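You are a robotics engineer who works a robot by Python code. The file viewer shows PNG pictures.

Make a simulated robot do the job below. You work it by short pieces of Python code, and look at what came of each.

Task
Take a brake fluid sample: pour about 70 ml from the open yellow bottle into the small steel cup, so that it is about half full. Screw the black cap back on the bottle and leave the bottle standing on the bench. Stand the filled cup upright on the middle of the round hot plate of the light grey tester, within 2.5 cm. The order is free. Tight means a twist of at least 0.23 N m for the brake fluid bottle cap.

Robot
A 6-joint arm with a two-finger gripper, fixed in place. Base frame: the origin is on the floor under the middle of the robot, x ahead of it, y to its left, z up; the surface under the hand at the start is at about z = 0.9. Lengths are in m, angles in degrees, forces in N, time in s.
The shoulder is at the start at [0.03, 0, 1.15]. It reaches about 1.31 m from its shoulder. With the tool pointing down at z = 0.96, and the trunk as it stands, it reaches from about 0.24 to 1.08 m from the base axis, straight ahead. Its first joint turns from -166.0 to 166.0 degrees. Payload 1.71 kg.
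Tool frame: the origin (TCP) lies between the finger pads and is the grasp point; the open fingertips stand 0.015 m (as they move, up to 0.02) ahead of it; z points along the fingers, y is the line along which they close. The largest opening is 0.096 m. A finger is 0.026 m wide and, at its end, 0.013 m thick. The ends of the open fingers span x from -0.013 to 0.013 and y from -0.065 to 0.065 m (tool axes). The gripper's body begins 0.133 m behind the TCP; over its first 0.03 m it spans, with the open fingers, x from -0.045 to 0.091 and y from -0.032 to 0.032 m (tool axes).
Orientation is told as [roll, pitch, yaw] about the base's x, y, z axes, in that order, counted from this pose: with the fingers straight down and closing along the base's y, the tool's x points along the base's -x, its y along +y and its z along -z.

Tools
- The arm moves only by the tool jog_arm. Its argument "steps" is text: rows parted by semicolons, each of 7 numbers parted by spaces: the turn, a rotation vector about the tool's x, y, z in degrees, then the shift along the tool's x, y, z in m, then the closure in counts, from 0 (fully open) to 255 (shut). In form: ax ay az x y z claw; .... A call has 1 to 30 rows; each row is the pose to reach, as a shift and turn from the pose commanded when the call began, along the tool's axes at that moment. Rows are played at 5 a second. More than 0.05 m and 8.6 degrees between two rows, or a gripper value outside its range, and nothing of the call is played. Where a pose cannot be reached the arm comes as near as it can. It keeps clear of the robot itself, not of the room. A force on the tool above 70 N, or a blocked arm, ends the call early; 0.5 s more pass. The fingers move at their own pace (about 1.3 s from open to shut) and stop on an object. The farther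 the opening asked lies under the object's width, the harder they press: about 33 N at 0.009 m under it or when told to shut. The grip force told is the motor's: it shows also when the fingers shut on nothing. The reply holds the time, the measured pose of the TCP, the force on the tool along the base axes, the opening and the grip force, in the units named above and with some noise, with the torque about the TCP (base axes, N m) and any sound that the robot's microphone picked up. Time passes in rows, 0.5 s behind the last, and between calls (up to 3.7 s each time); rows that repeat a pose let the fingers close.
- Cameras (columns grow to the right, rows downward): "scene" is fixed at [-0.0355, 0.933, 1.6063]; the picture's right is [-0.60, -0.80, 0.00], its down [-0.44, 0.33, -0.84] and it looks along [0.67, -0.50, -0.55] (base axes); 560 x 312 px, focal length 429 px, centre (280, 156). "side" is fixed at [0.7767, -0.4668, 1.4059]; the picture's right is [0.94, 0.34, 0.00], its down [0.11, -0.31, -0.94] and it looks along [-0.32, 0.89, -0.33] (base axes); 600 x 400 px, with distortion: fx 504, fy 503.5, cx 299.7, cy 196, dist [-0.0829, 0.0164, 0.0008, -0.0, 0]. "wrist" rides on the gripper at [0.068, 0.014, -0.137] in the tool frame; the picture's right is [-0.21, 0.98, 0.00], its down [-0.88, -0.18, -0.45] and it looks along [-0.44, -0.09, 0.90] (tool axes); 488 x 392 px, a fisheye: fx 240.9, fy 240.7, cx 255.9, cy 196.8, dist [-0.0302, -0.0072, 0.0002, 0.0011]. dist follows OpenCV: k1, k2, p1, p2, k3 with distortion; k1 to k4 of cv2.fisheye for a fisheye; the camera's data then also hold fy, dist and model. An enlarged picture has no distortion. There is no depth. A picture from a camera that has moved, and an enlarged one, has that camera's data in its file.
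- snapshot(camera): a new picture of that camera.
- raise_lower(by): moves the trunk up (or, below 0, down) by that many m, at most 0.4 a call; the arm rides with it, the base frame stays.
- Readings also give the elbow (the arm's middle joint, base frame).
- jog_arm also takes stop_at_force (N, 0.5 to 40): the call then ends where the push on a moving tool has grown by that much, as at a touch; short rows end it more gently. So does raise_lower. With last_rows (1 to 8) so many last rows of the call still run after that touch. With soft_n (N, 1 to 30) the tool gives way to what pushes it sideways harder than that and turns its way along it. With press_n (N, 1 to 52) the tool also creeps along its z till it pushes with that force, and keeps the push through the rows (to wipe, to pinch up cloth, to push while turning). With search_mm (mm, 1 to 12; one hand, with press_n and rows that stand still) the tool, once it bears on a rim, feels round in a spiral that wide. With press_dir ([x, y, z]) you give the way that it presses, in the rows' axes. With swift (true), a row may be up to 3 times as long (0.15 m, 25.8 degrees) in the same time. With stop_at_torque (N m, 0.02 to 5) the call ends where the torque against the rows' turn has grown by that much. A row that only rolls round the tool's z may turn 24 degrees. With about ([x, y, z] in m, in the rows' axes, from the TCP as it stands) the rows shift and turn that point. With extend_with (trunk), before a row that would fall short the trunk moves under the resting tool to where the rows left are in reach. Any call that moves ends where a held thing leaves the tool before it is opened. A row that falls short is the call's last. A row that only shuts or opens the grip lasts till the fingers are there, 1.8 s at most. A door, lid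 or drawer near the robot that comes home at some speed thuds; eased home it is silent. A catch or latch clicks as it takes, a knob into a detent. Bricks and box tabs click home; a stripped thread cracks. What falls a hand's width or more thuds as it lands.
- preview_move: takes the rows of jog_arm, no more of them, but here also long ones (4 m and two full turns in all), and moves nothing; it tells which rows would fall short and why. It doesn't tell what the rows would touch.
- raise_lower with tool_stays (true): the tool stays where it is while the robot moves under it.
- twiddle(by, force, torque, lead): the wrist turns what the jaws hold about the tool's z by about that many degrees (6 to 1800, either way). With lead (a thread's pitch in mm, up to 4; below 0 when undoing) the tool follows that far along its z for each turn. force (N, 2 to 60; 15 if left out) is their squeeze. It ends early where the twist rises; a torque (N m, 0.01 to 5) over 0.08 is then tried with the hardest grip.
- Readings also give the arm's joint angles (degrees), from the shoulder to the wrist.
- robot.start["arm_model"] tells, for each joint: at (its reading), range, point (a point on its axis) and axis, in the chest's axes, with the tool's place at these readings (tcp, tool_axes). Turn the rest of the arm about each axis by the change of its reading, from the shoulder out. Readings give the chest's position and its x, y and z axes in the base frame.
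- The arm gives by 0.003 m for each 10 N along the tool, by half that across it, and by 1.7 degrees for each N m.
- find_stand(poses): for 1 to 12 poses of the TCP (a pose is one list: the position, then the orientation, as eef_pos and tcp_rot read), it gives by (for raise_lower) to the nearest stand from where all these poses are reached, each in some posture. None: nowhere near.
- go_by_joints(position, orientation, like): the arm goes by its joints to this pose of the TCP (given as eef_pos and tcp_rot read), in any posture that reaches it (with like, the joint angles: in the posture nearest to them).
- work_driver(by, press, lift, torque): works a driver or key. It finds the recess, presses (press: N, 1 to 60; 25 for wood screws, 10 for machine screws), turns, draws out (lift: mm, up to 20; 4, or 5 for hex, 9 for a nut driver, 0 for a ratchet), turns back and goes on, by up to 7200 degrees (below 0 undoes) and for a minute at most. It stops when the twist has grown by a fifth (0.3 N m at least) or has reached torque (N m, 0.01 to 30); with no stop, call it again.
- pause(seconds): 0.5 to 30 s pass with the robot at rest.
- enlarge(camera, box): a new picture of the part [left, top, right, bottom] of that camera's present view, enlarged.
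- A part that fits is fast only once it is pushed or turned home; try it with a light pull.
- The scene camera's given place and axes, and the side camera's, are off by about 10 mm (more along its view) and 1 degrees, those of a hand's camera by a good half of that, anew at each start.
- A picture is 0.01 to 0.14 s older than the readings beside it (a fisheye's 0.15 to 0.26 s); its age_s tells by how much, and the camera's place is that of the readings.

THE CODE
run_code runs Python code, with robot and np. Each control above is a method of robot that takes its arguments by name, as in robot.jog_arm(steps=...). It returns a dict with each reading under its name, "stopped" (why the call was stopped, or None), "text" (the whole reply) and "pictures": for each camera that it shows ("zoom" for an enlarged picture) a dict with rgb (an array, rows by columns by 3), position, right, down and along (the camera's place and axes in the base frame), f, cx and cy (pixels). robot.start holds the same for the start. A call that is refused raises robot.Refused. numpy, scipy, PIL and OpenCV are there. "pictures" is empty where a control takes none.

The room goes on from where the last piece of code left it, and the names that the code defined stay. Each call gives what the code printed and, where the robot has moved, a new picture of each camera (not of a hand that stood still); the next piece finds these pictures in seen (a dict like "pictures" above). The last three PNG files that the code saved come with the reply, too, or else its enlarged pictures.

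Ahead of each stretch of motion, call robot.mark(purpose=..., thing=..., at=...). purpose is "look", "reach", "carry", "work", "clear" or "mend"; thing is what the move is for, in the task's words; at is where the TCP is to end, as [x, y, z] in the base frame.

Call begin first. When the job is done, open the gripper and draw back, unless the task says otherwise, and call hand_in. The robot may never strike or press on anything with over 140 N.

Request:
begin()

```text
The code runs in /workdir/runs/start0.
clock: 0.0
eef_pos: [0.5373, -0.0708, 1.2431]
tcp_rot: [0.0, 0.1, 0.0]
force: [0.4, 0.2, -0.8]
torque: [-0.01, 0.0, 0.01]
grip_width: 0.0959
gripper_force: 0.2
joint angles: [8.3, -5.5, 0.0, 108.2, 0.1, 89.2, -8.3]
elbow: [-0.0167, 0.0072, 1.6467]
trunk travel left (down, up): [-0.317, 0.073]
chest position: [0.0173, -0.0006, 1.1502]
chest axes: [[0.9999, 0.0004, -0.0156], [-0.0004, 1.0, 0.0], [0.0156, 0.0, 0.9999]]
at 0 s; pictures: scene, wrist, side
```

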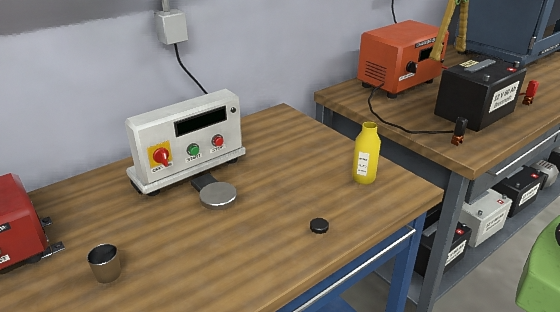

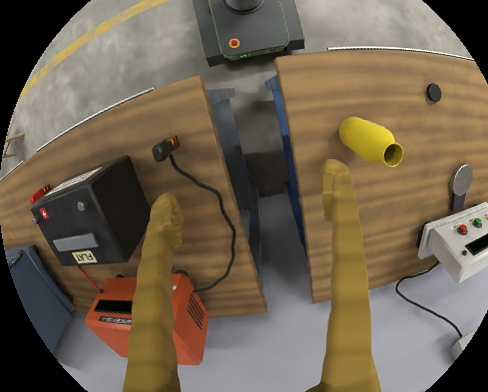

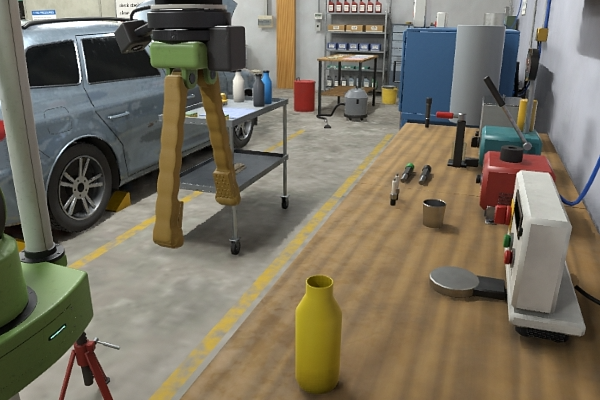

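```python
s=robot.start
for k,v in s.items():
    if k!='pictures': print(k,':',v)
for c,p in s['pictures'].items():
    print(c,{k:(v.shape if k=='rgb' else v) for k,v in p.items()})
from PIL import Image
def save(p,n): Image.fromarray(p['rgb']).save(n)
Z={}
Z['sb']=robot.enlarge(camera='side',box=[250,260,390,400])['pictures']['zoom']
Z['cb']=robot.enlarge(camera='scene',box=[325,110,405,190])['pictures']['zoom']
Z['wb']=robot.enlarge(camera='wrist',box=[325,70,455,190])['pictures']['zoom']
for k in Z: print({kk:(v.shape if kk=='rgb' else v) for kk,v in Z[k].items()})
```

```text
stopped : None
text : clock: 0.0
eef_pos: [0.5373, -0.0708, 1.2431]
tcp_rot: [0.0, 0.1, 0.0]
force: [0.4, 0.2, -0.8]
torque: [-0.01, 0.0, 0.01]
grip_width: 0.0959
gripper_force: 0.2
joint angles: [8.3, -5.5, 0.0, 108.2, 0.1, 89.2, -8.3]
elbow: [-0.0167, 0.0072, 1.6467]
trunk travel left (down, up): [-0.317, 0.073]
chest position: [0.0173, -0.0006, 1.1502]
chest axes: [[0.9999, 0.0004, -0.0156], [-0.0004, 1.0, 0.0], [0.0156, 0.0, 0.9999]]
clock : 0.0
eef_pos : [0.5373, -0.0708, 1.2431]
tcp_rot : [0.0, 0.1, 0.0]
force : [0.4, 0.2, -0.8]
torque : [-0.01, 0.0, 0.01]
grip_width : 0.0959
gripper_force : 0.2
joint angles : [8.3, -5.5, 0.0, 108.2, 0.1, 89.2, -8.3]
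elbow : [-0.0167, 0.0072, 1.6467]
trunk travel left (down, up) : [-0.317, 0.073]
chest position : [0.0173, -0.0006, 1.1502]
chest axes : [[0.9999, 0.0004, -0.0156], [-0.0004, 1.0, 0.0], [0.0156, 0.0, 0.9999]]
arm_model : {'at': [8.3, -5.54, 0.0, 108.19, 0.1, 89.17, -8.32], 'range': [[-164.0, 164.0], [-52.0, 84.0], [0.0, 0.0], [28.0, 167.0], [-164.0, 164.0], [-115.0, 115.0], [-172.0, 172.0]], 'point': [[0.0148, 0.0, -0.1774], [0.012, 0.0, 0.0006], [-0.0046, 0.0021, 0.1494], [-0.0434, 0.0069, 0.4967], [0.392, -0.0563, 0.3596], [0.4909, -0.0707, 0.3611], [0.4929, -0.0707, 0.2962]], 'axis': [[0.0156, 0.0, -0.9999], [0.0, 0.0, 0.0], [0.0, 0.0, 0.0], [0.0, 0.0, 0.0], [0.9894, -0.1444, 0.0154], [0.1443, 0.9895, 0.0041], [0.0301, -0.0003, -0.9996]], 'slides': [False, False, False, False, False, False, False], 'tcp': [0.4985, -0.0708, 0.1092], 'tool_axes': [[-0.9996, -0.0003, -0.0301], [-0.0003, 1.0, -0.0003], [0.0301, -0.0003, -0.9996]]}
scene {'position': array([-0.0355,  0.933 ,  1.6063]), 'right': array([-0.6031, -0.7976,  0.    ]), 'down': array([-0.4364,  0.33  , -0.837 ]), 'along': array([ 0.6676, -0.5048, -0.5472]), 'f': 428.6, 'cx': 280.0, 'cy': 156.0, 'age_s': 0.089, 'rgb': (312, 560, 3)}
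wrist {'position': array([ 0.4701, -0.057 ,  1.3794]), 'right': array([ 2.064e-01,  9.785e-01, -4.000e-04]), 'down': array([ 0.8778, -0.1849,  0.4419]), 'along': array([ 0.4322, -0.0916, -0.897 ]), 'f': 240.9, 'cx': 255.9, 'cy': 196.8, 'fy': 240.7, 'dist': array([-0.0302, -0.0072,  0.0002,  0.0011]), 'model': 'fisheye', 'age_s': 0.218, 'rgb': (392, 488, 3)}
side {'position': array([ 0.7767, -0.4668,  1.4059]), 'right': array([0.9412, 0.3379, 0.    ]), 'down': array([ 0.1125, -0.3133, -0.943 ]), 'along': array([-0.3187,  0.8875, -0.3329]), 'f': 504.0, 'cx': 299.7, 'cy': 196.0, 'fy': 503.5, 'dist': array([-0.0829,  0.0164,  0.0008, -0.    ,  0.    ]), 'model': 'radial', 'age_s': 0.085, 'rgb': (400, 600, 3)}
{'position': array([ 0.7767, -0.4668,  1.4059]), 'right': array([0.9412, 0.3379, 0.    ]), 'down': array([ 0.1125, -0.3133, -0.943 ]), 'along': array([-0.3187,  0.8875, -0.3329]), 'f': 1392.6, 'cx': 242.8, 'cy': -177.3, 'age_s': 0.085, 'rgb': (396, 600, 3)}
{'position': array([-0.0355,  0.933 ,  1.6063]), 'right': array([-0.6031, -0.7976,  0.    ]), 'down': array([-0.4364,  0.33  , -0.837 ]), 'along': array([ 0.6676, -0.5048, -0.5472]), 'f': 1671.6, 'cx': -51.5, 'cy': 179.4, 'age_s': 0.089, 'rgb': (312, 560, 3)}
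{'position': array([ 0.4701, -0.057 ,  1.3794]), 'right': array([ 2.064e-01,  9.785e-01, -4.000e-04]), 'down': array([ 0.8778, -0.1849,  0.4419]), 'along': array([ 0.4322, -0.0916, -0.897 ]), 'f': 455.1, 'cx': -134.8, 'cy': 448.9, 'age_s': 0.218, 'rgb': (488, 488, 3)}
at 0 s; pictures: 002_zoom.png, 003_zoom.png, 004_zoom.png
```

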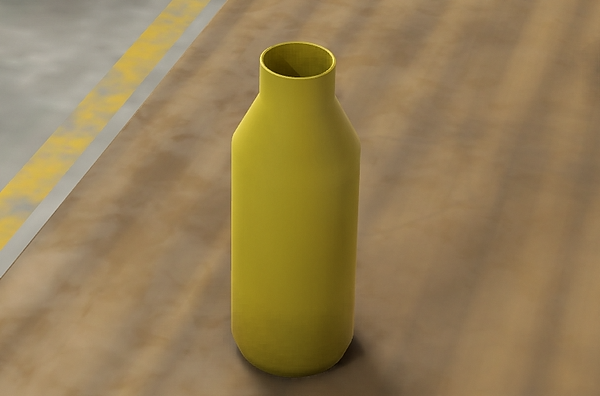

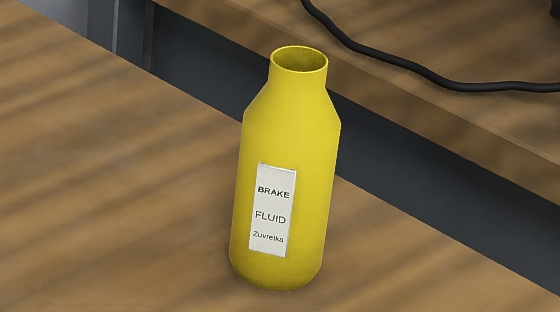

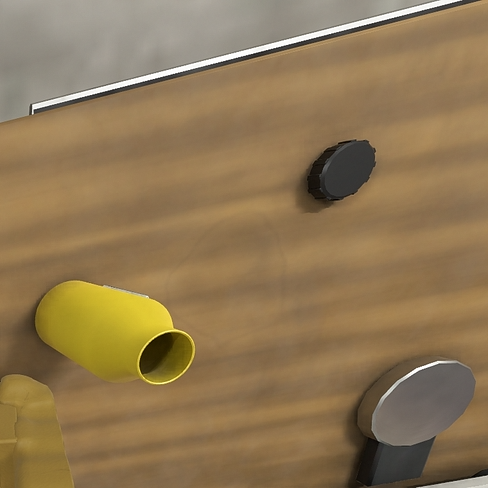

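```python
Z['sc']=robot.enlarge(camera='side',box=[395,180,485,240])['pictures']['zoom']
Z['cc']=robot.enlarge(camera='scene',box=[65,235,145,290])['pictures']['zoom']
Z['ck']=robot.enlarge(camera='scene',box=[275,200,365,250])['pictures']['zoom']
for k in ['sc','cc','ck']: print({kk:(v.shape if kk=='rgb' else v) for kk,v in Z[k].items()})
```

```text
{'position': array([ 0.7767, -0.4668,  1.4059]), 'right': array([0.9412, 0.3379, 0.    ]), 'down': array([ 0.1125, -0.3133, -0.943 ]), 'along': array([-0.3187,  0.8875, -0.3329]), 'f': 3283.1, 'cx': -622.1, 'cy': 105.9, 'age_s': 0.085, 'rgb': (396, 600, 3)}
{'position': array([-0.0355,  0.933 ,  1.6063]), 'right': array([-0.6031, -0.7976,  0.    ]), 'down': array([-0.4364,  0.33  , -0.837 ]), 'along': array([ 0.6676, -0.5048, -0.5472]), 'f': 2431.4, 'cx': 1272.7, 'cy': -448.1, 'age_s': 0.089, 'rgb': (312, 560, 3)}
{'position': array([-0.0355,  0.933 ,  1.6063]), 'right': array([-0.6031, -0.7976,  0.    ]), 'down': array([-0.4364,  0.33  , -0.837 ]), 'along': array([ 0.6676, -0.5048, -0.5472]), 'f': 2666.9, 'cx': 31.1, 'cy': -273.3, 'age_s': 0.089, 'rgb': (312, 560, 3)}
at 0 s; pictures: 005_zoom.png, 006_zoom.png, 007_zoom.png
```

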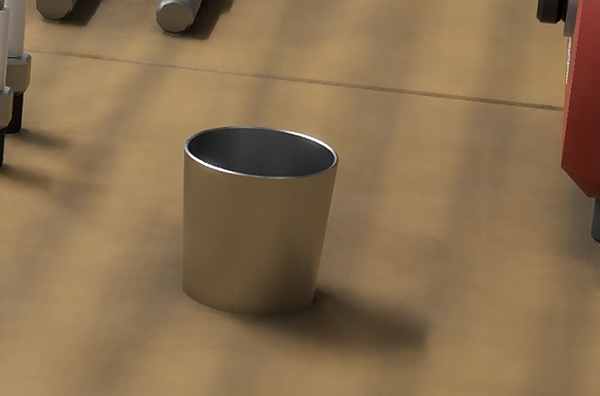

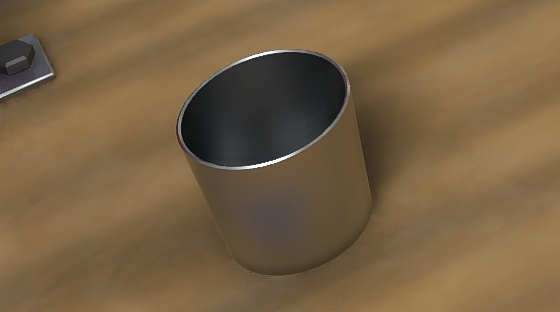

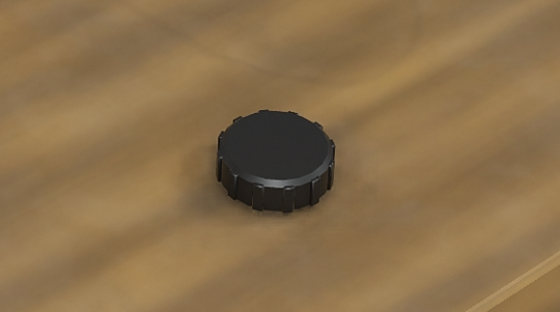

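```python
Z['sp']=robot.enlarge(camera='side',box=[415,245,520,315])['pictures']['zoom']
Z['cp']=robot.enlarge(camera='scene',box=[170,165,265,220])['pictures']['zoom']
Z['wb2']=robot.enlarge(camera='wrist',box=[335,105,415,185])['pictures']['zoom']
for k in ['sp','cp','wb2']: print({kk:(v.shape if kk=='rgb' else v) for kk,v in Z[k].items()})
```

```text
{'position': array([ 0.7767, -0.4668,  1.4059]), 'right': array([0.9412, 0.3379, 0.    ]), 'down': array([ 0.1125, -0.3133, -0.943 ]), 'along': array([-0.3187,  0.8875, -0.3329]), 'f': 2763.4, 'cx': -633.9, 'cy': -270.1, 'age_s': 0.085, 'rgb': (396, 600, 3)}
{'position': array([-0.0355,  0.933 ,  1.6063]), 'right': array([-0.6031, -0.7976,  0.    ]), 'down': array([-0.4364,  0.33  , -0.837 ]), 'along': array([ 0.6676, -0.5048, -0.5472]), 'f': 2431.4, 'cx': 634.5, 'cy': -51.1, 'age_s': 0.089, 'rgb': (312, 560, 3)}
{'position': array([ 0.4701, -0.057 ,  1.3794]), 'right': array([ 2.064e-01,  9.785e-01, -4.000e-04]), 'down': array([ 0.8778, -0.1849,  0.4419]), 'along': array([ 0.4322, -0.0916, -0.897 ]), 'f': 952.3, 'cx': -325.9, 'cy': 503.4, 'age_s': 0.218, 'rgb': (488, 488, 3)}
at 0 s; pictures: 008_zoom.png, 009_zoom.png, 010_zoom.png
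```

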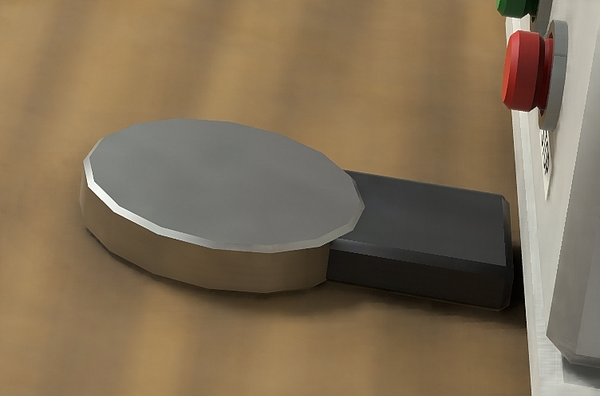

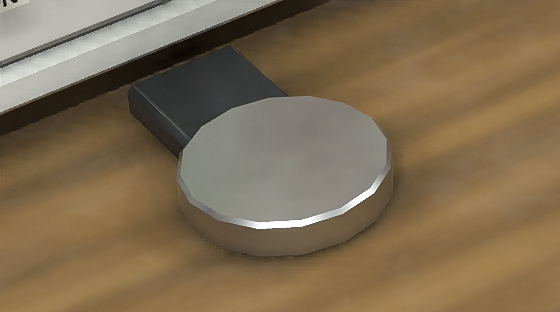

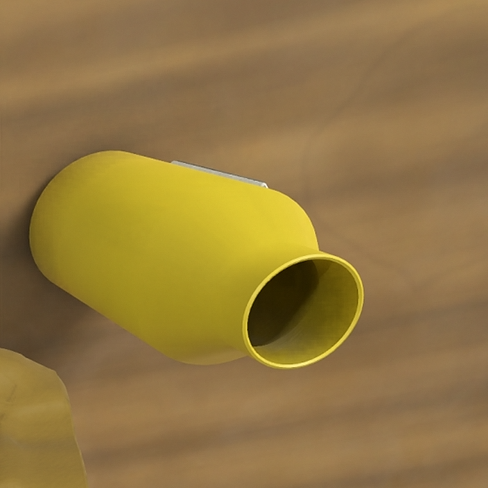

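```python
import cv2
from scipy.spatial.transform import Rotation as Rot
np.set_printoptions(precision=4,suppress=True,linewidth=150)
def ray(p,u,v):
    if 'dist' in p:
        K=np.array([[p['f'],0,p['cx']],[0,p['fy'],p['cy']],[0,0,1]])
        pt=np.array([[[u,v]]],float)
        if p['model']=='fisheye': x,y=cv2.fisheye.undistortPoints(pt,K,np.array(p['dist']))[0,0]
        else: x,y=cv2.undistortPoints(pt,K,np.array(p['dist']))[0,0]
    else:
        x,y=(u-p['cx'])/p['f'],(v-p['cy'])/p['f']
    d=x*p['right']+y*p['down']+p['along']
    return np.array(p['position']),d/np.linalg.norm(d)
def tri(rs):
    A=np.zeros((3,3));b=np.zeros(3)
    for o,d in rs:
        M=np.eye(3)-np.outer(d,d);A+=M;b+=M@o
    X=np.linalg.solve(A,b)
    return X,[round(float(np.linalg.norm(np.cross(X-o,d))),4) for o,d in rs]
def onz(p,u,v,z):
    o,d=ray(p,u,v);return o+d*(z-o[2])/d[2]
def proj(p,X):
    X=np.atleast_2d(X)-p['position']
    c=np.stack([X@p['right'],X@p['down'],X@p['along']],1)
    if 'dist' in p:
        K=np.array([[p['f'],0,p['cx']],[0,p['fy'],p['cy']],[0,0,1]])
        if p['model']=='fisheye': return cv2.fisheye.projectPoints(c[:,None,:],np.zeros(3),np.zeros(3),K,np.array(p['dist']))[0][:,0]
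        return cv2.projectPoints(c,np.zeros(3),np.zeros(3),K,np.array(p['dist']))[0][:,0]
    return np.stack([c[:,0]/c[:,2]*p['f']+p['cx'],c[:,1]/c[:,2]*p['f']+p['cy']],1)
print('mouth',tri([ray(Z['sb'],298,60),ray(Z['cb'],299.5,58.5),ray(Z['wb2'],303.5,310.5)]))
print('mouth',tri([ray(Z['sb'],298,60),ray(Z['cb'],299.5,58.5)]))
print('mouth',tri([ray(Z['sb'],298,60),ray(Z['wb2'],303.5,310.5)]))
print('mouth',tri([ray(Z['cb'],299.5,58.5),ray(Z['wb2'],303.5,310.5)]))
print('cuprim',tri([ray(Z['sc'],261,152),ray(Z['cc'],264,109)]))
print('plate',tri([ray(Z['sp'],224,185),ray(Z['cp'],284,160),ray(Z['wb'],424,403)]))
print('plate',tri([ray(Z['sp'],224,185),ray(Z['cp'],284,160)]))
print('cap',tri([ray(Z['ck'],276,146),ray(Z['wb'],347,169)]))
print('bench corner',tri([ray(s['pictures']['scene'],443,189),ray(s['pictures']['wrist'],275,58)]))
```

```text
mouth (array([0.5996, 0.1417, 1.0548]), [0.0108, 0.0125, 0.0033])
mouth (array([0.5982, 0.1459, 1.0558]), [0.0114, 0.0114])
mouth (array([0.5939, 0.1321, 1.0599]), [0.0032, 0.0032])
mouth (array([0.6065, 0.1436, 1.0524]), [0.0069, 0.0069])
cuprim (array([0.6932, 0.844 , 0.943 ]), [0.0037, 0.0037])
plate (array([0.774 , 0.5201, 0.8984]), [0.007, 0.0065, 0.0013])
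plate (array([0.7731, 0.5209, 0.8987]), [0.0067, 0.0067])
cap (array([0.5225, 0.3839, 0.8983]), [0.0077, 0.0077])
bench corner (array([0.4295, 0.0002, 0.8839]), [0.0153, 0.0153])
at 0 s; pictures: none, as the robot has not moved
```

```python
Z['sg']=robot.enlarge(camera='side',box=[100,0,290,260])['pictures']['zoom']
Z['sg2']=robot.enlarge(camera='side',box=[135,150,265,255])['pictures']['zoom']
Z['wg']=robot.enlarge(camera='wrist',box=[125,100,375,350])['pictures']['zoom']
for k in ['sg','sg2','wg']: print({kk:(v.shape if kk=='rgb' else v) for kk,v in Z[k].items()})
tcp=np.array(s['eef_pos'])
for k in ['sg2','wg']:
    print(proj(Z[k],[tcp+[0,-.048,0],tcp+[0,.048,0],tcp+[0,-.048,-.015],tcp+[0,.048,-.015],tcp+[0,-.065,-.015],tcp+[0,.065,-.015]]))
```

```text
{'position': array([ 0.7767, -0.4668,  1.4059]), 'right': array([0.9412, 0.3379, 0.    ]), 'down': array([ 0.1125, -0.3133, -0.943 ]), 'along': array([-0.3187,  0.8875, -0.3329]), 'f': 748.5, 'cx': 459.3, 'cy': 299.3, 'age_s': 0.085, 'rgb': (396, 600, 3)}
{'position': array([ 0.7767, -0.4668,  1.4059]), 'right': array([0.9412, 0.3379, 0.    ]), 'down': array([ 0.1125, -0.3133, -0.943 ]), 'along': array([-0.3187,  0.8875, -0.3329]), 'f': 1878.4, 'cx': 674.5, 'cy': 173.4, 'age_s': 0.085, 'rgb': (396, 600, 3)}
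{'position': array([ 0.4701, -0.057 ,  1.3794]), 'right': array([ 0.2064,  0.9785, -0.0004]), 'down': array([ 0.8778, -0.1849,  0.4419]), 'along': array([ 0.4322, -0.0916, -0.897 ]), 'f': 344.2, 'cx': 259.0, 'cy': 176.0, 'age_s': 0.218, 'rgb': (488, 488, 3)}
[[213.8855 248.4752]
 [404.8645 128.5753]
 [219.062  307.4285]
 [407.4071 179.1739]
 [177.9168 335.4465]
 [434.6183 160.6443]]
[[156.9308 198.3318]
 [369.084  158.4235]
 [165.0015 183.1811]
 [359.9326 145.7707]
 [132.56   189.4071]
 [396.6839 138.7175]]
at 0 s; pictures: 011_zoom.png, 012_zoom.png, 013_zoom.png
```

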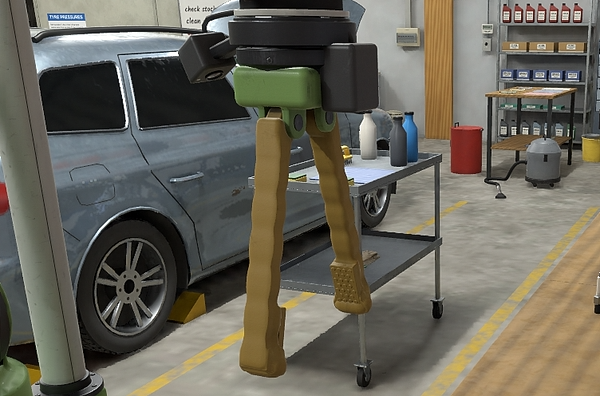

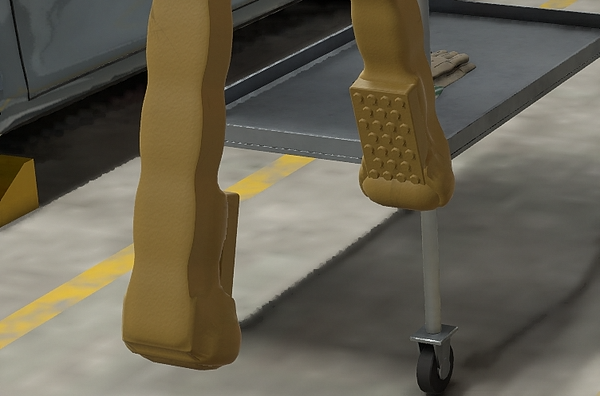

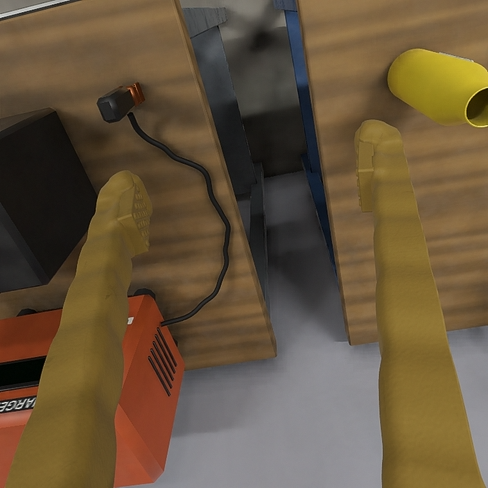

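```python
from scipy.spatial.transform import Slerp
from scipy.optimize import least_squares
from scipy.interpolate import CubicSpline, PchipInterpolator
R0=np.diag([-1.,1,-1])
def rpy2R(r): return Rot.from_euler('xyz',r,degrees=True).as_matrix()@R0
def R2rpy(R): return Rot.from_matrix(R@R0.T).as_euler('xyz',degrees=True)
def rot(ax,deg):
    ax=np.array(ax,float);return Rot.from_rotvec(ax/np.linalg.norm(ax)*np.radians(deg)).as_matrix()
am=s['arm_model']
AX=np.array(am['axis'],float);PT=np.array(am['point']);AT=np.array(am['at']);RG=np.array(am['range'])
AX[1]=AX[3]=[0.1443,0.9895,0.0023]
CH=np.array(s['chest position']);CA=np.array(s['chest axes']).T
def fk(q,dz=0):
    R=np.eye(3);t=np.zeros(3)
    for i in range(7):
        if i==2: continue
        Ri=rot(AX[i],q[i]-AT[i]);ti=PT[i]-Ri@PT[i]
        t=R@ti+t;R=R@Ri
    p=R@np.array(am['tcp'])+t;Rt=R@np.array(am['tool_axes']).T
    return CA@p+CH+[0,0,dz],CA@Rt
print(fk(AT))
print(robot.find_stand(poses=[[0.693,0.844,0.92,0,-25,50],[0.774,0.52,0.94,0,-25,34],[0.5225,0.384,0.895,0,0,0]])['text'])
print(robot.find_stand(poses=[[0.693,0.844,0.92,0,-15,50]])['text'])
```

```text
(array([ 0.5175, -0.0712,  1.2516]), array([[-1.    , -0.0007,  0.0145],
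       [-0.0007,  1.    , -0.0003],
       [-0.0145, -0.0003, -1.    ]]))
by: 0.0
by: None
at 0 s; pictures: scene, wrist, side
```

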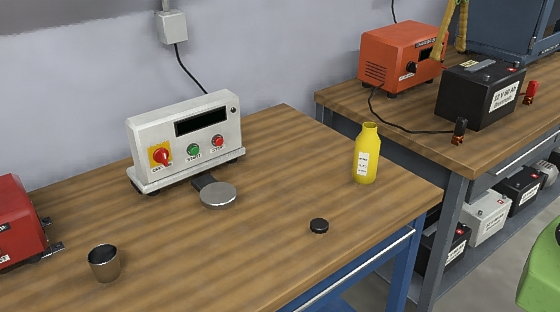

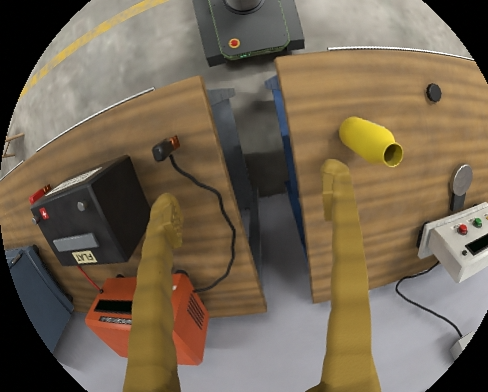

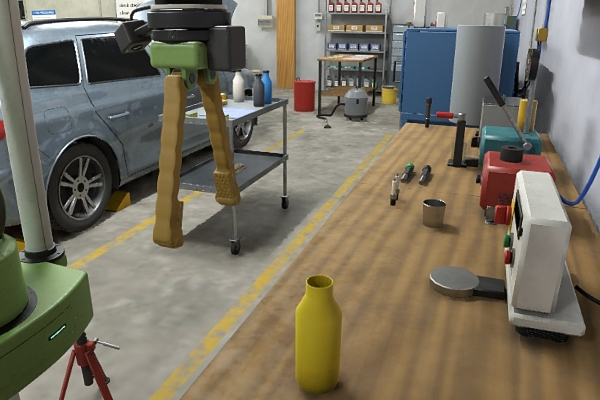

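```python
CMD={'p':np.array(s['eef_pos']),'R':rpy2R([0,0,0]),'g':0}
LOG=[]
def rows_txt(poses,base=None):
    p0,Rb=(CMD['p'],CMD['R']) if base is None else base
    out=[]
    for p,R,g in poses:
        rv=Rot.from_matrix(Rb.T@R).as_rotvec(degrees=True);d=Rb.T@(np.array(p)-p0)
        out.append('%.3f %.3f %.3f %.5f %.5f %.5f %d'%(*rv,*d,round(g)))
    return '; '.join(out)
def path(wps,vl=0.04,va=7.0,nmin=2,ease=True,start=None):
    st=(CMD['p'],CMD['R'],CMD['g']) if start is None else start
    W=[st]+[(np.array(p,float),R,g) for p,R,g in wps]
    P=np.array([w[0] for w in W]);G=np.array([w[2] for w in W],float)
    RV=np.array([Rot.from_matrix(w[1]@st[1].T).as_rotvec(degrees=True) for w in W])
    d=np.maximum(np.maximum(np.linalg.norm(np.diff(P,axis=0),axis=1)/vl,np.linalg.norm(np.diff(RV,axis=0),axis=1)/va),1e-3)
    t=np.r_[0,np.cumsum(d)]
    f=PchipInterpolator(t,np.c_[P,RV,G])
    tt=np.linspace(0,t[-1],600);V=f(tt)
    dd=np.maximum(np.maximum(np.linalg.norm(np.diff(V[:,:3],axis=0),axis=1)/vl,np.linalg.norm(np.diff(V[:,3:6],axis=0),axis=1)/va),1e-9)
    S=np.r_[0,np.cumsum(dd)]
    n=max(nmin,int(np.ceil(S[-1])))
    while True:
        w=np.ones(n)
        if ease and n>=3: w[0]=0.5;w[-1]=0.4
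        if ease and n>=6: w[1]=0.85;w[-2]=0.75
        if w.sum()>=S[-1]: break
        n+=1
    sv=np.cumsum(w)/w.sum()*S[-1]
    V=f(np.interp(sv,S,tt))
    return [(v[:3],Rot.from_rotvec(v[3:6],degrees=True).as_matrix()@st[1],v[6]) for v in V]
def brief(r):
    print('\n'.join(l for l in r['text'].split('\n') if not l.startswith(('chest','elbow'))))
def play(poses,quiet=False,**kw):
    r=robot.jog_arm(steps=rows_txt(poses),**kw)
    LOG.append(r)
    if r['stopped'] is None:
        CMD.update(p=np.array(poses[-1][0]),R=poses[-1][1],g=poses[-1][2])
    else:
        CMD.update(p=np.array(r['eef_pos']),R=rpy2R(r['tcp_rot']),g=poses[-1][2])
    if not quiet: brief(r);print('cmd',CMD['p'],R2rpy(CMD['R']))
    return r
def prev(poses):
    print(robot.preview_move(steps=rows_txt(poses))['text'])
robot.mark(purpose='reach',thing='small steel cup',at=[0.693,0.844,0.92])
ps=path([([0.60,0.16,1.19],rpy2R([0,-4,14]),0)])
print(len(ps))
r=play(ps)
W1=robot.snapshot(camera='wrist')['pictures']['wrist']
uv=proj(W1,[0.598,0.139,1.055])[0];print(uv)
Z['w1b']=robot.enlarge(camera='wrist',box=[int(uv[0]-45),int(uv[1]-50),int(uv[0]+45),int(uv[1]+40)])['pictures']['zoom']
```

```text
8
clock: 2.9
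eef_pos: [0.6005, 0.1586, 1.1911]
tcp_rot: [0.1, -3.7, 13.9]
force: [1.1, -0.3, 0.3]
torque: [-0.04, -0.01, 0.01]
grip_width: 0.0959
gripper_force: 0.1
joint angles: [-16.2, 4.2, 0.0, 115.2, -0.3, 85.4, 2.2]
joints allow a turn about the tool's z of: [170.0, -170.0]
trunk travel left (down, up): [-0.317, 0.073]
cmd [0.6  0.16 1.19] [ 0. -4. 14.]
[238.1425 136.0475]
at 3 s; pictures: scene, wrist, side, 019_zoom.png
```

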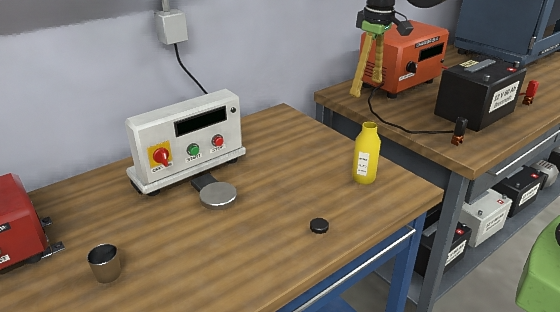

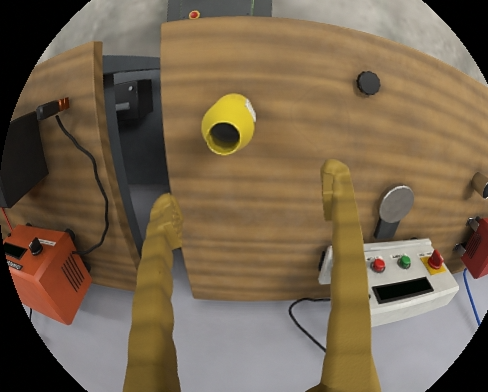

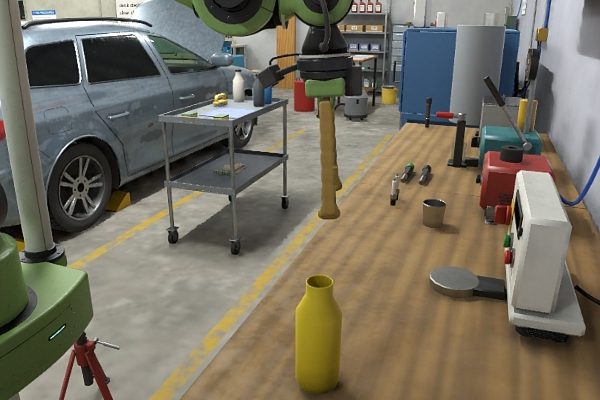

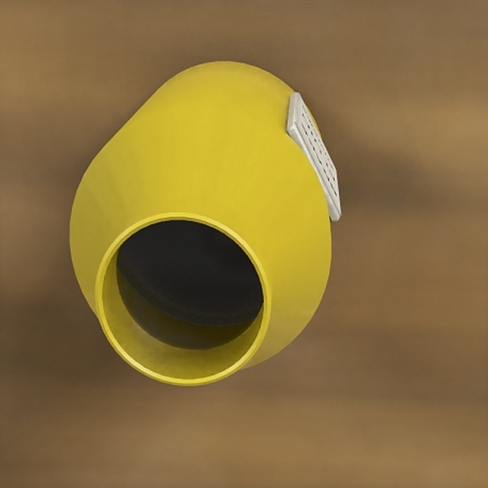

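```python
def zoom(cam,name,c,h):
    Z[name]=robot.enlarge(camera=cam,box=[int(c[0]-h),int(c[1]-h*(1 if cam=='wrist' else 0.66 if cam=='side' else 0.557)),int(c[0]+h),int(c[1]+h*(1 if cam=='wrist' else 0.66 if cam=='side' else 0.557))])['pictures']['zoom'];Z[name]['cam']=cam;return Z[name]
zoom('wrist','w1k',(368,83),40);zoom('wrist','w1p',(395,230),55);zoom('scene','ct',(195,150),70)
```

```text
at 3 s; pictures: 021_zoom.png, 022_zoom.png, 023_zoom.png
```

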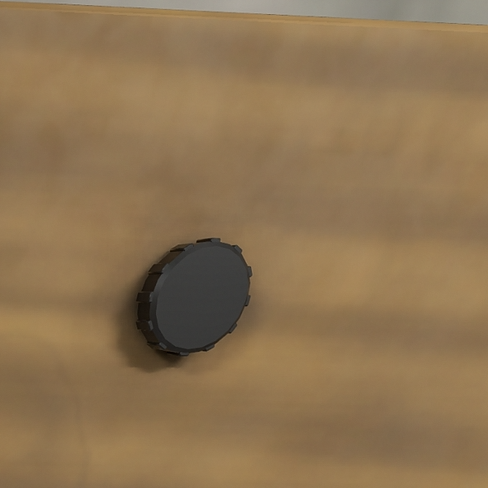

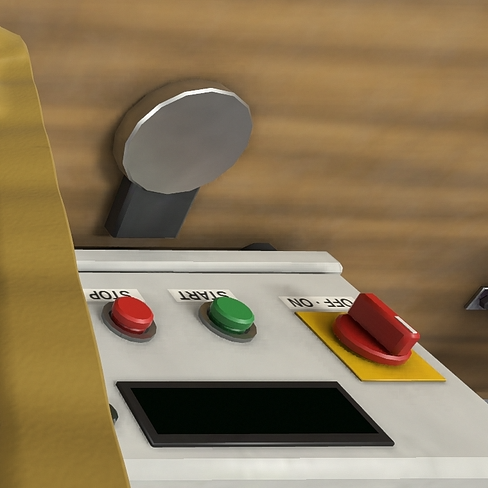

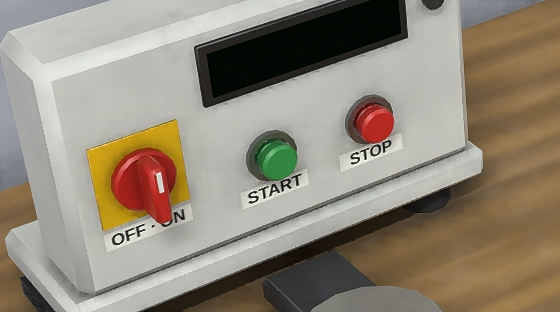

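```python
zoom('side','sg1',(330,195),50);zoom('scene','cg1',(366,80),47);zoom('side','st',(512,235),70)
r1=r
Rm=rpy2R(r['tcp_rot']);tcp=np.array(r['eef_pos'])
for k in ['sg1','cg1']:
    print(proj(Z[k],[tcp+Rm@v for v in [[0,-.048,0],[0,.048,0],[0,-.058,.015],[0,.058,.015]]]))
```

```text
[[310.0934 216.8878]
 [326.8285  83.0022]
 [311.1956 300.0835]
 [330.8663 129.2271]]
[[394.6104 122.5301]
 [282.3027 194.0991]
 [398.7432 147.7411]
 [263.6367 235.9146]]
at 3 s; pictures: 024_zoom.png, 025_zoom.png, 026_zoom.png
```

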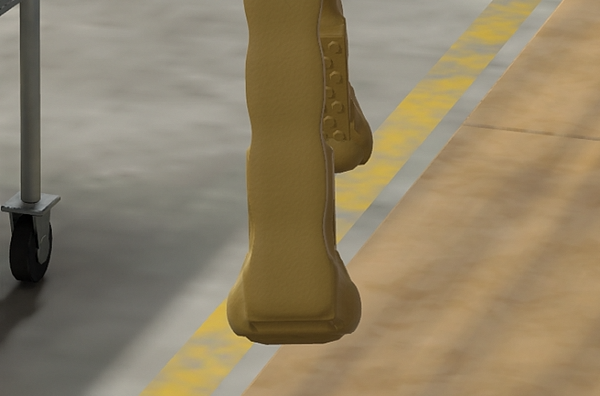

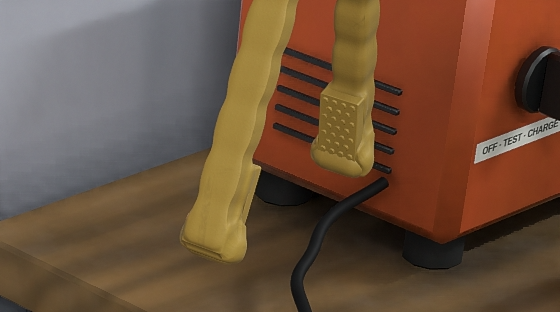

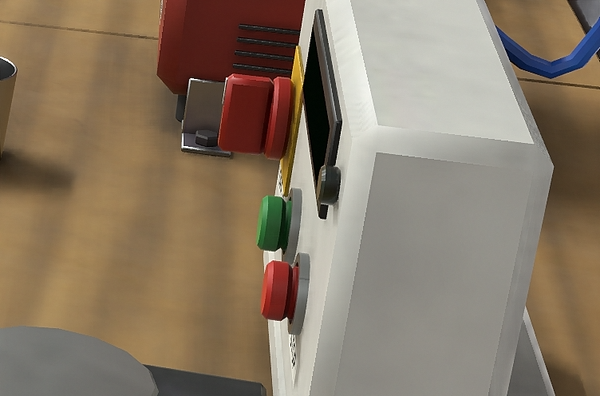

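```python
zoom('wrist','wgl',(168,222),40);zoom('wrist','wgr',(334,190),40)
for k in ['wgl','wgr']:
    print(proj(Z[k],[tcp+Rm@v for v in [[0,-.048,0],[0,.048,0],[0,-.058,.015],[0,.058,.015]]]))
```

```text
[[ 381.9297  174.1615]
 [1108.2324   38.5352]
 [ 343.5938  134.398 ]
 [1150.8612  -19.5042]]
[[-567.8914  364.1614]
 [ 202.8026  220.2457]
 [-608.5703  321.9676]
 [ 248.0368  158.659 ]]
at 3 s; pictures: 027_zoom.png, 028_zoom.png
```

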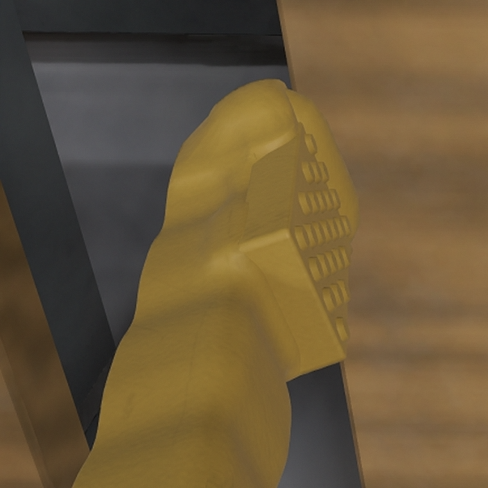

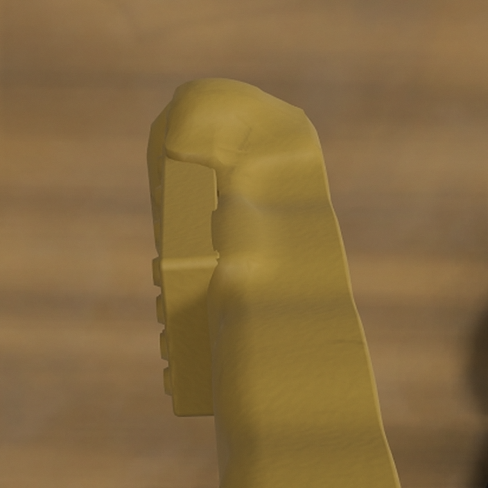

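```python
for k in Z:
    if 'cam' not in Z[k]: Z[k]['cam']={'s':'side','c':'scene','w':'wrist'}[k[0]]
OBS={'mouth':[('sb',298,60),('cb',299.5,58.5),('wb2',303.5,310.5),('w1b',183.5,299.5)],
'plate':[('sp',224,185),('cp',284,160),('wb',424,403),('w1p',188,141)],
'cap':[('ck',276,146),('wb',347,169),('w1k',202,297)],
'cup':[('sc',261,152),('cc',264,109)],
'red':[('w1p',132,310),('ct',376,124),('st',267,291)],
'green':[('w1p',231,310),('ct',278,159),('st',263,222)],
'd1':[('w1p',116,381),('ct',408,39),('st',320,218)],
'd2':[('w1p',337,381),('ct',203,108)],
'd3':[('w1p',395,445),('ct',195,46),('st',316,10)],
'y1':[('w1p',295,311),('ct',190,202)],'y2':[('w1p',361,380),('ct',177,119)],'y3':[('w1p',445,381),('ct',87,149),('st',298,45)]}
POSE={'sg2':s,'sg1':r1,'cg1':r1,'wgl':r1,'wgr':r1}
FOBS=[('wgl',1,-1,0,290,230),('wgl',-1,-1,0,346,358),('wgr',1,1,0,162,259),('wgr',-1,1,0,175,416),
('sg2',1,1,0,350,88),('sg2',-1,1,0,407,94),('cg1',-1,-1,0,320,95),('cg1',1,-1,0,357,103),('sg1',-1,1,0,347,38),
('wgl',1,-1,1,297,135),('wgr',1,1,1,166,153),('sg2',1,1,1,366,178),('sg2',-1,1,1,424,185),('cg1',-1,-1,1,318,149),('cg1',1,-1,1,355,160)]
CAL={c:np.zeros(6) for c in ['scene','side','wrist']}
def cor(p,cam=None,cal=None):
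    e=(cal or CAL)[cam or p['cam']]
    B=np.stack([p['right'],p['down'],p['along']],1)
    B2=B@Rot.from_rotvec(e[3:]).as_matrix()
    q=dict(p);q.update(position=p['position']+B@e[:3],right=B2[:,0],down=B2[:,1],along=B2[:,2]);return q
def C(k): return cor(Z[k])
def BA(verbose=True):
    names=list(OBS)
    x0=np.r_[np.zeros(18),[.009,.046,-.014,.052,.012],np.concatenate([tri([ray(Z[k],u,v) for k,u,v in OBS[n]])[0] for n in names])]
    def res(x,pr=False):
        cal={'scene':x[:6],'side':x[6:12],'wrist':x[12:18]};o=[]
        for c,sc in [('scene',1),('side',1),('wrist',.6)]:
            o+=list(cal[c]/np.array([.007,.007,.012,.012,.012,.012])/sc)
        a,b,c,b2,c2=x[18:23]
        o+=[(a-.009)/.002,((b+b2)/2-.049)/.002,(c+c2)/2/.004]
        cc={k:cor(Z[k],cal=cal) for k in Z}
        for i,n in enumerate(names):
            for k,u,v in OBS[n]:
                e=proj(cc[k],x[23+3*i:26+3*i])[0]-[u,v];sg=np.hypot(1.5,Z[k]['f']*(0.0015 if Z[k]['cam']=='wrist' else 0.0004));o+=list(e/sg)
                if pr: print(n,k,e.round(1),end=' | ')
        for k,sx,sy,lo,u,v in FOBS:
            X=np.array(POSE[k]['eef_pos'])+rpy2R(POSE[k]['tcp_rot'])@[sx*a,sy*(b2 if lo else b),c2 if lo else c]
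            e=proj(cc[k],X)[0]-[u,v];o+=list(e/(5 if lo else 3))
            if pr: print(k,e.round(1),end=' | ')
        return np.array(o)
    so=least_squares(res,x0,x_scale=0.01);x=so.x
    sd=np.sqrt(np.diag(np.linalg.inv(so.jac.T@so.jac)))
    if verbose: res(x,True)
    CAL.update(scene=x[:6],side=x[6:12],wrist=x[12:18])
    print('\ncost',so.cost,'pad',x[18:23])
    for c in CAL: print(c,CAL[c][:3],np.degrees(CAL[c][3:]))
    P={n:x[23+3*i:26+3*i] for i,n in enumerate(names)}
    for i,n in enumerate(names): print(n,P[n],sd[23+3*i:26+3*i])
    return P
PTS=BA()
```

```text
mouth sb [-0.8 -0.4] | mouth cb [-0.   0.4] | mouth wb2 [-0.5  1.6] | mouth w1b [ 0.7 -0.5] | plate sp [-1.9 -0.3] | plate cp [-0.8  0.7] | plate wb [-0.8  2.6] | plate w1p [-0.5  1.7] | cap ck [0.7 0.7] | cap wb [1.6 1.1] | cap w1k [-0.7  0.2] | cup sc [-0.5  0.4] | cup cc [-0.3 -0.4] | red w1p [ 0.8 -1.3] | red ct [1.9 1.3] | red st [ 1.8 -1.1] | green w1p [1.8 0.2] | green ct [2.3 1.7] | green st [ 1.7 -0.2] | d1 w1p [ 0.1 -0.7] | d1 ct [-1.1 -1.9] | d1 st [-0.6  0.8] | d2 w1p [-0.  -0.1] | d2 ct [-0.1 -0.1] | d3 w1p [-0.3 -1.2] | d3 ct [0.1 0. ] | d3 st [ 0.5 -1.1] | y1 w1p [-0.2 -1.9] | y1 ct [-0.7 -1.4] | y2 w1p [-0.  -0.5] | y2 ct [-0.2 -0.4] | y3 w1p [ 0.7 -0.1] | y3 ct [ 0.  -0.5] | y3 st [0.  0.8] | wgl [-1.9  1.1] | wgl [0.3 0.8] | wgr [-1.4  2.6] | wgr [ 1.3 -1. ] | sg2 [0.3 1. ] | sg2 [0.8 1.4] | cg1 [-1.4 -1.8] | cg1 [-0.9  2.3] | sg1 [-2.2  2.9] | wgl [ 2.1 -6.8] | wgr [ 0.9 -6.2] | sg2 [ 2.9 -5.5] | sg2 [ 0.8 -5.4] | cg1 [-1.8 -2.9] | cg1 [-2.  -1.7] | 
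cost 27.039242994073387 pad [ 0.0087  0.0415 -0.0173  0.0493  0.0095]
scene [ 0.0027 -0.0067  0.0081] [0.1219 1.0302 0.9343]
side [ 0.0009 -0.0041  0.0021] [ 0.067   0.222  -0.0183]
wrist [ 0.0051 -0.0042  0.0115] [0.1784 0.1662 0.6897]
mouth [0.5948 0.1318 1.0642] [0.0009 0.0006 0.0031]
plate [0.7716 0.4999 0.9113] [0.0019 0.0019 0.0038]
cap [0.5207 0.3702 0.9092] [0.0014 0.0013 0.0036]
cup [0.6971 0.8211 0.9548] [0.0024 0.0031 0.0041]
red [0.8578 0.4336 1.0037] [0.0019 0.0017 0.0036]
green [0.8583 0.5083 1.0046] [0.002  0.0019 0.0037]
d1 [0.8697 0.3984 1.0549] [0.0018 0.0015 0.0035]
d2 [0.8704 0.5505 1.055 ] [0.0023 0.0021 0.0037]
d3 [0.8702 0.5493 1.0992] [0.0019 0.002  0.0035]
y1 [0.8699 0.5699 0.9927] [0.0024 0.0022 0.0039]
y2 [0.8708 0.5686 1.0537] [0.0023 0.0021 0.0037]
y3 [0.8715 0.628  1.0544] [0.0021 0.0024 0.0037]
at 3 s; pictures: none, as the robot has not moved
```

```python
Rc=rpy2R([0,-28,50]);cupg=np.array([0.697,0.821,0.932])
ps=path([([0.62,0.52,1.13],rpy2R([0,-17,35]),0),(cupg-0.095*Rc[:,2],Rc,0)])
print(len(ps));prev(ps+[(cupg,Rc,0)])
```

```text
19
every row is in reach
at 3 s; pictures: scene, wrist, side
```

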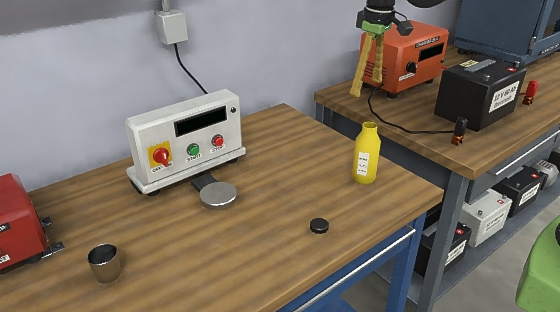

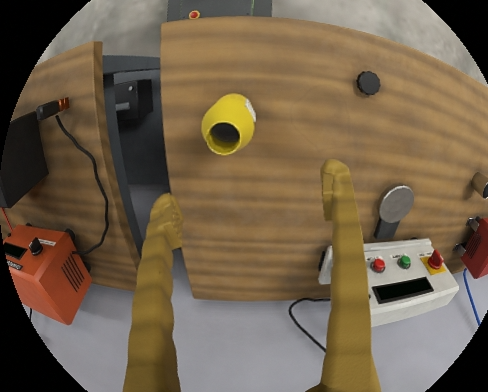

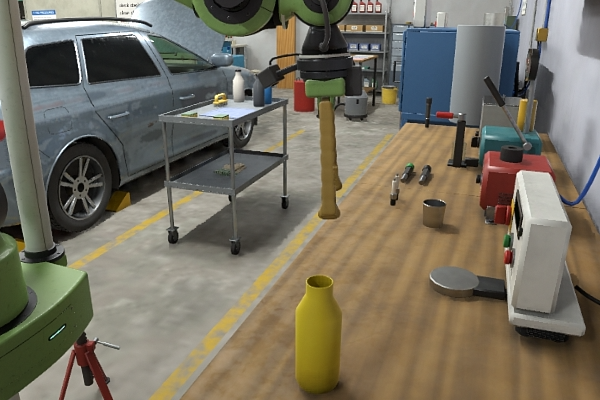

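```python
r2=play(ps)
W2=robot.snapshot(camera='wrist')['pictures']['wrist']
def zoomat(cam,name,X,h):
    p=robot.snapshot(camera=cam)['pictures'][cam]
    uv=proj(cor(p,cam),X)[0]
    return zoom(cam,name,uv,h)
zoomat('wrist','w2c',[0.697,0.821,0.94],55);zoomat('scene','cg2',r2['eef_pos'],47);zoomat('side','sg3',r2['eef_pos'],45);
```

```text
clock: 7.2
eef_pos: [0.6672, 0.7864, 1.016]
tcp_rot: [-0.1, -27.8, 49.9]
force: [0.1, -0.2, -0.7]
torque: [-0.02, -0.01, -0.01]
grip_width: 0.0959
gripper_force: 0.1
joint angles: [-52.2, 49.5, 0.0, 119.3, -1.9, 61.6, 2.6]
joints allow a turn about the tool's z of: [170.0, -170.0]
trunk travel left (down, up): [-0.317, 0.073]
cmd [0.6683 0.7868 1.0159] [  0. -28.  50.]
at 7 s; pictures: scene, wrist, side, 034_zoom.png, 036_zoom.png, 038_zoom.png
```

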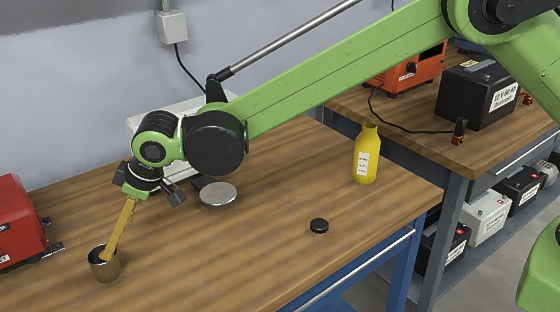

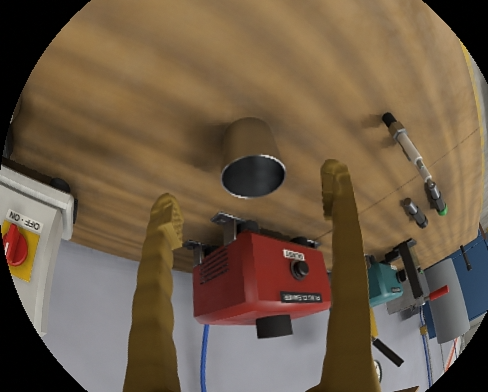

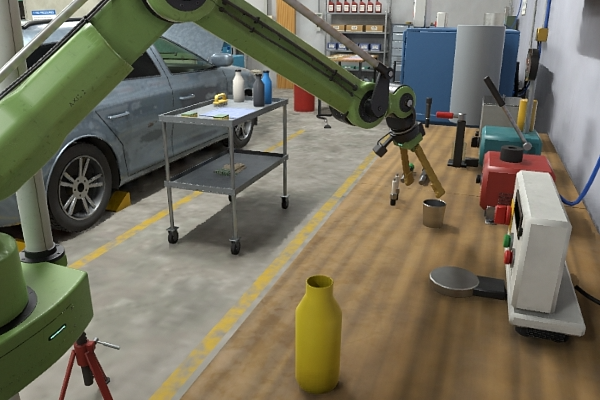

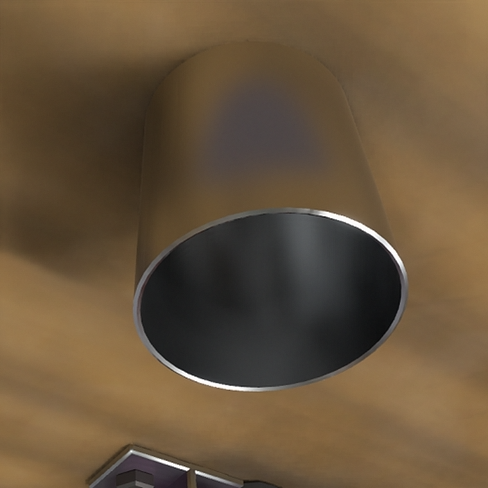

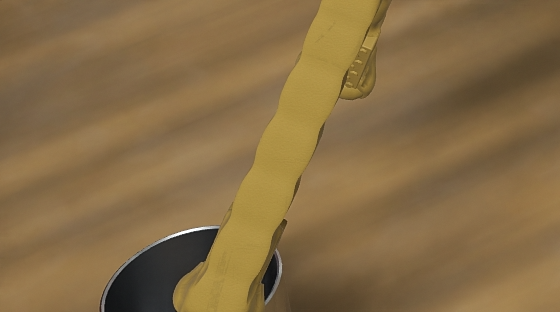

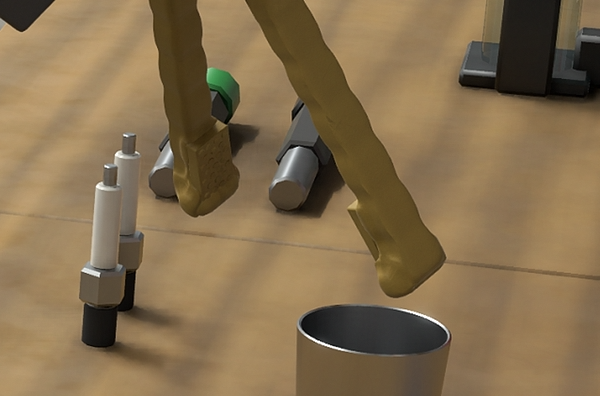

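```python
from PIL import ImageDraw
def circ(c,r,n=180,R=np.eye(3)):
    a=np.linspace(0,2*np.pi,n);return np.array(c)+(R@np.stack([r*np.cos(a),r*np.sin(a),0*a])).T
def fitbox(p,box,z,r0=0.03):
    c0=onz(p,(box[0]+box[2])/2,(box[1]+box[3])/2,z)
    def f(x):
        uv=proj(p,circ([x[0],x[1],z],x[2]));return np.r_[uv.min(0),uv.max(0)]-box
    so=least_squares(f,[c0[0],c0[1],r0],x_scale=.01);return so.x,so.fun
x,e=fitbox(C('w2c'),[133,208,407.5,391],0.955);print(x,e)
uv=proj(C('w2c'),[x[0],x[1],.955])[0];print(uv)
OBS['cup'].append(('w2c',*uv))
POSE['sg3']=r2;POSE['cg2']=r2
FOBS+=[('sg3',1,-1,0,347,209),('sg3',1,1,0,196,152),('sg3',-1,1,0,227,126),('cg2',1,1,0,287,220)]
PTS=BA(False)
for k,b in [('w2c',[133,208,407.5,391]),('sc',[184,127,339,178]),('cc',[177,49,351,169])]:
    print(k,fitbox(C(k),b,PTS['cup'][2]))
def overlay(k,curves,fn,p=None,sc=2):
    p=p or C(k);im=Image.fromarray(p['rgb']);im=im.resize((im.width*sc,im.height*sc),Image.BICUBIC);d=ImageDraw.Draw(im)
    for c in curves:
        for u,v in (proj(p,c)+.5)*sc: d.ellipse([u-.7,v-.7,u+.7,v+.7],fill=(255,0,255))
    im.save(fn)
c=PTS['cup']
for k in ['w2c','sc','cc']: overlay(k,[circ(c,.0305,60),circ(c-[0,0,.062],.027,60)],k+'.png')
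```

```text
[0.6959 0.8244 0.0298] [ 0.0334 -0.0457 -0.0341  0.0568]
[271.5824 309.4592]

cost 29.563171486453328 pad [ 0.0088  0.0417 -0.0179  0.0495  0.009 ]
scene [ 0.0035 -0.0072  0.0025] [0.0596 0.9466 0.8695]
side [ 0.0013 -0.0047  0.0002] [0.0588 0.2039 0.0435]
wrist [ 0.0052 -0.004   0.0105] [0.187  0.1359 0.6331]
mouth [0.5947 0.1317 1.0645] [0.0008 0.0005 0.0028]
plate [0.772  0.5016 0.9102] [0.0013 0.0012 0.0029]
cap [0.52   0.3708 0.9083] [0.0012 0.001  0.0031]
cup [0.6969 0.8248 0.9541] [0.0012 0.0013 0.0026]
red [0.8587 0.435  1.003 ] [0.0014 0.0012 0.0029]
green [0.8592 0.51   1.0038] [0.0013 0.0013 0.0029]
d1 [0.8706 0.3996 1.0544] [0.0013 0.0012 0.0029]
d2 [0.8716 0.5525 1.0544] [0.0017 0.0013 0.0028]
d3 [0.8712 0.5512 1.0988] [0.0013 0.0012 0.0027]
y1 [0.8711 0.5719 0.9917] [0.0019 0.0014 0.003 ]
y2 [0.872  0.5706 1.0531] [0.0017 0.0013 0.0028]
y3 [0.8725 0.6303 1.0537] [0.0013 0.0013 0.0027]
w2c (array([0.6969, 0.8252, 0.0301]), array([ 0.028 , -0.0383, -0.0287,  0.0477]))
sc (array([0.6976, 0.8241, 0.0302]), array([ 0.1304, -0.3964, -0.1291,  0.3796]))
cc (array([0.6971, 0.8238, 0.0301]), array([ 0.32  , -0.4764, -0.326 ,  0.4503]))
at 7 s; pictures: w2c.png, sc.png, cc.png
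```

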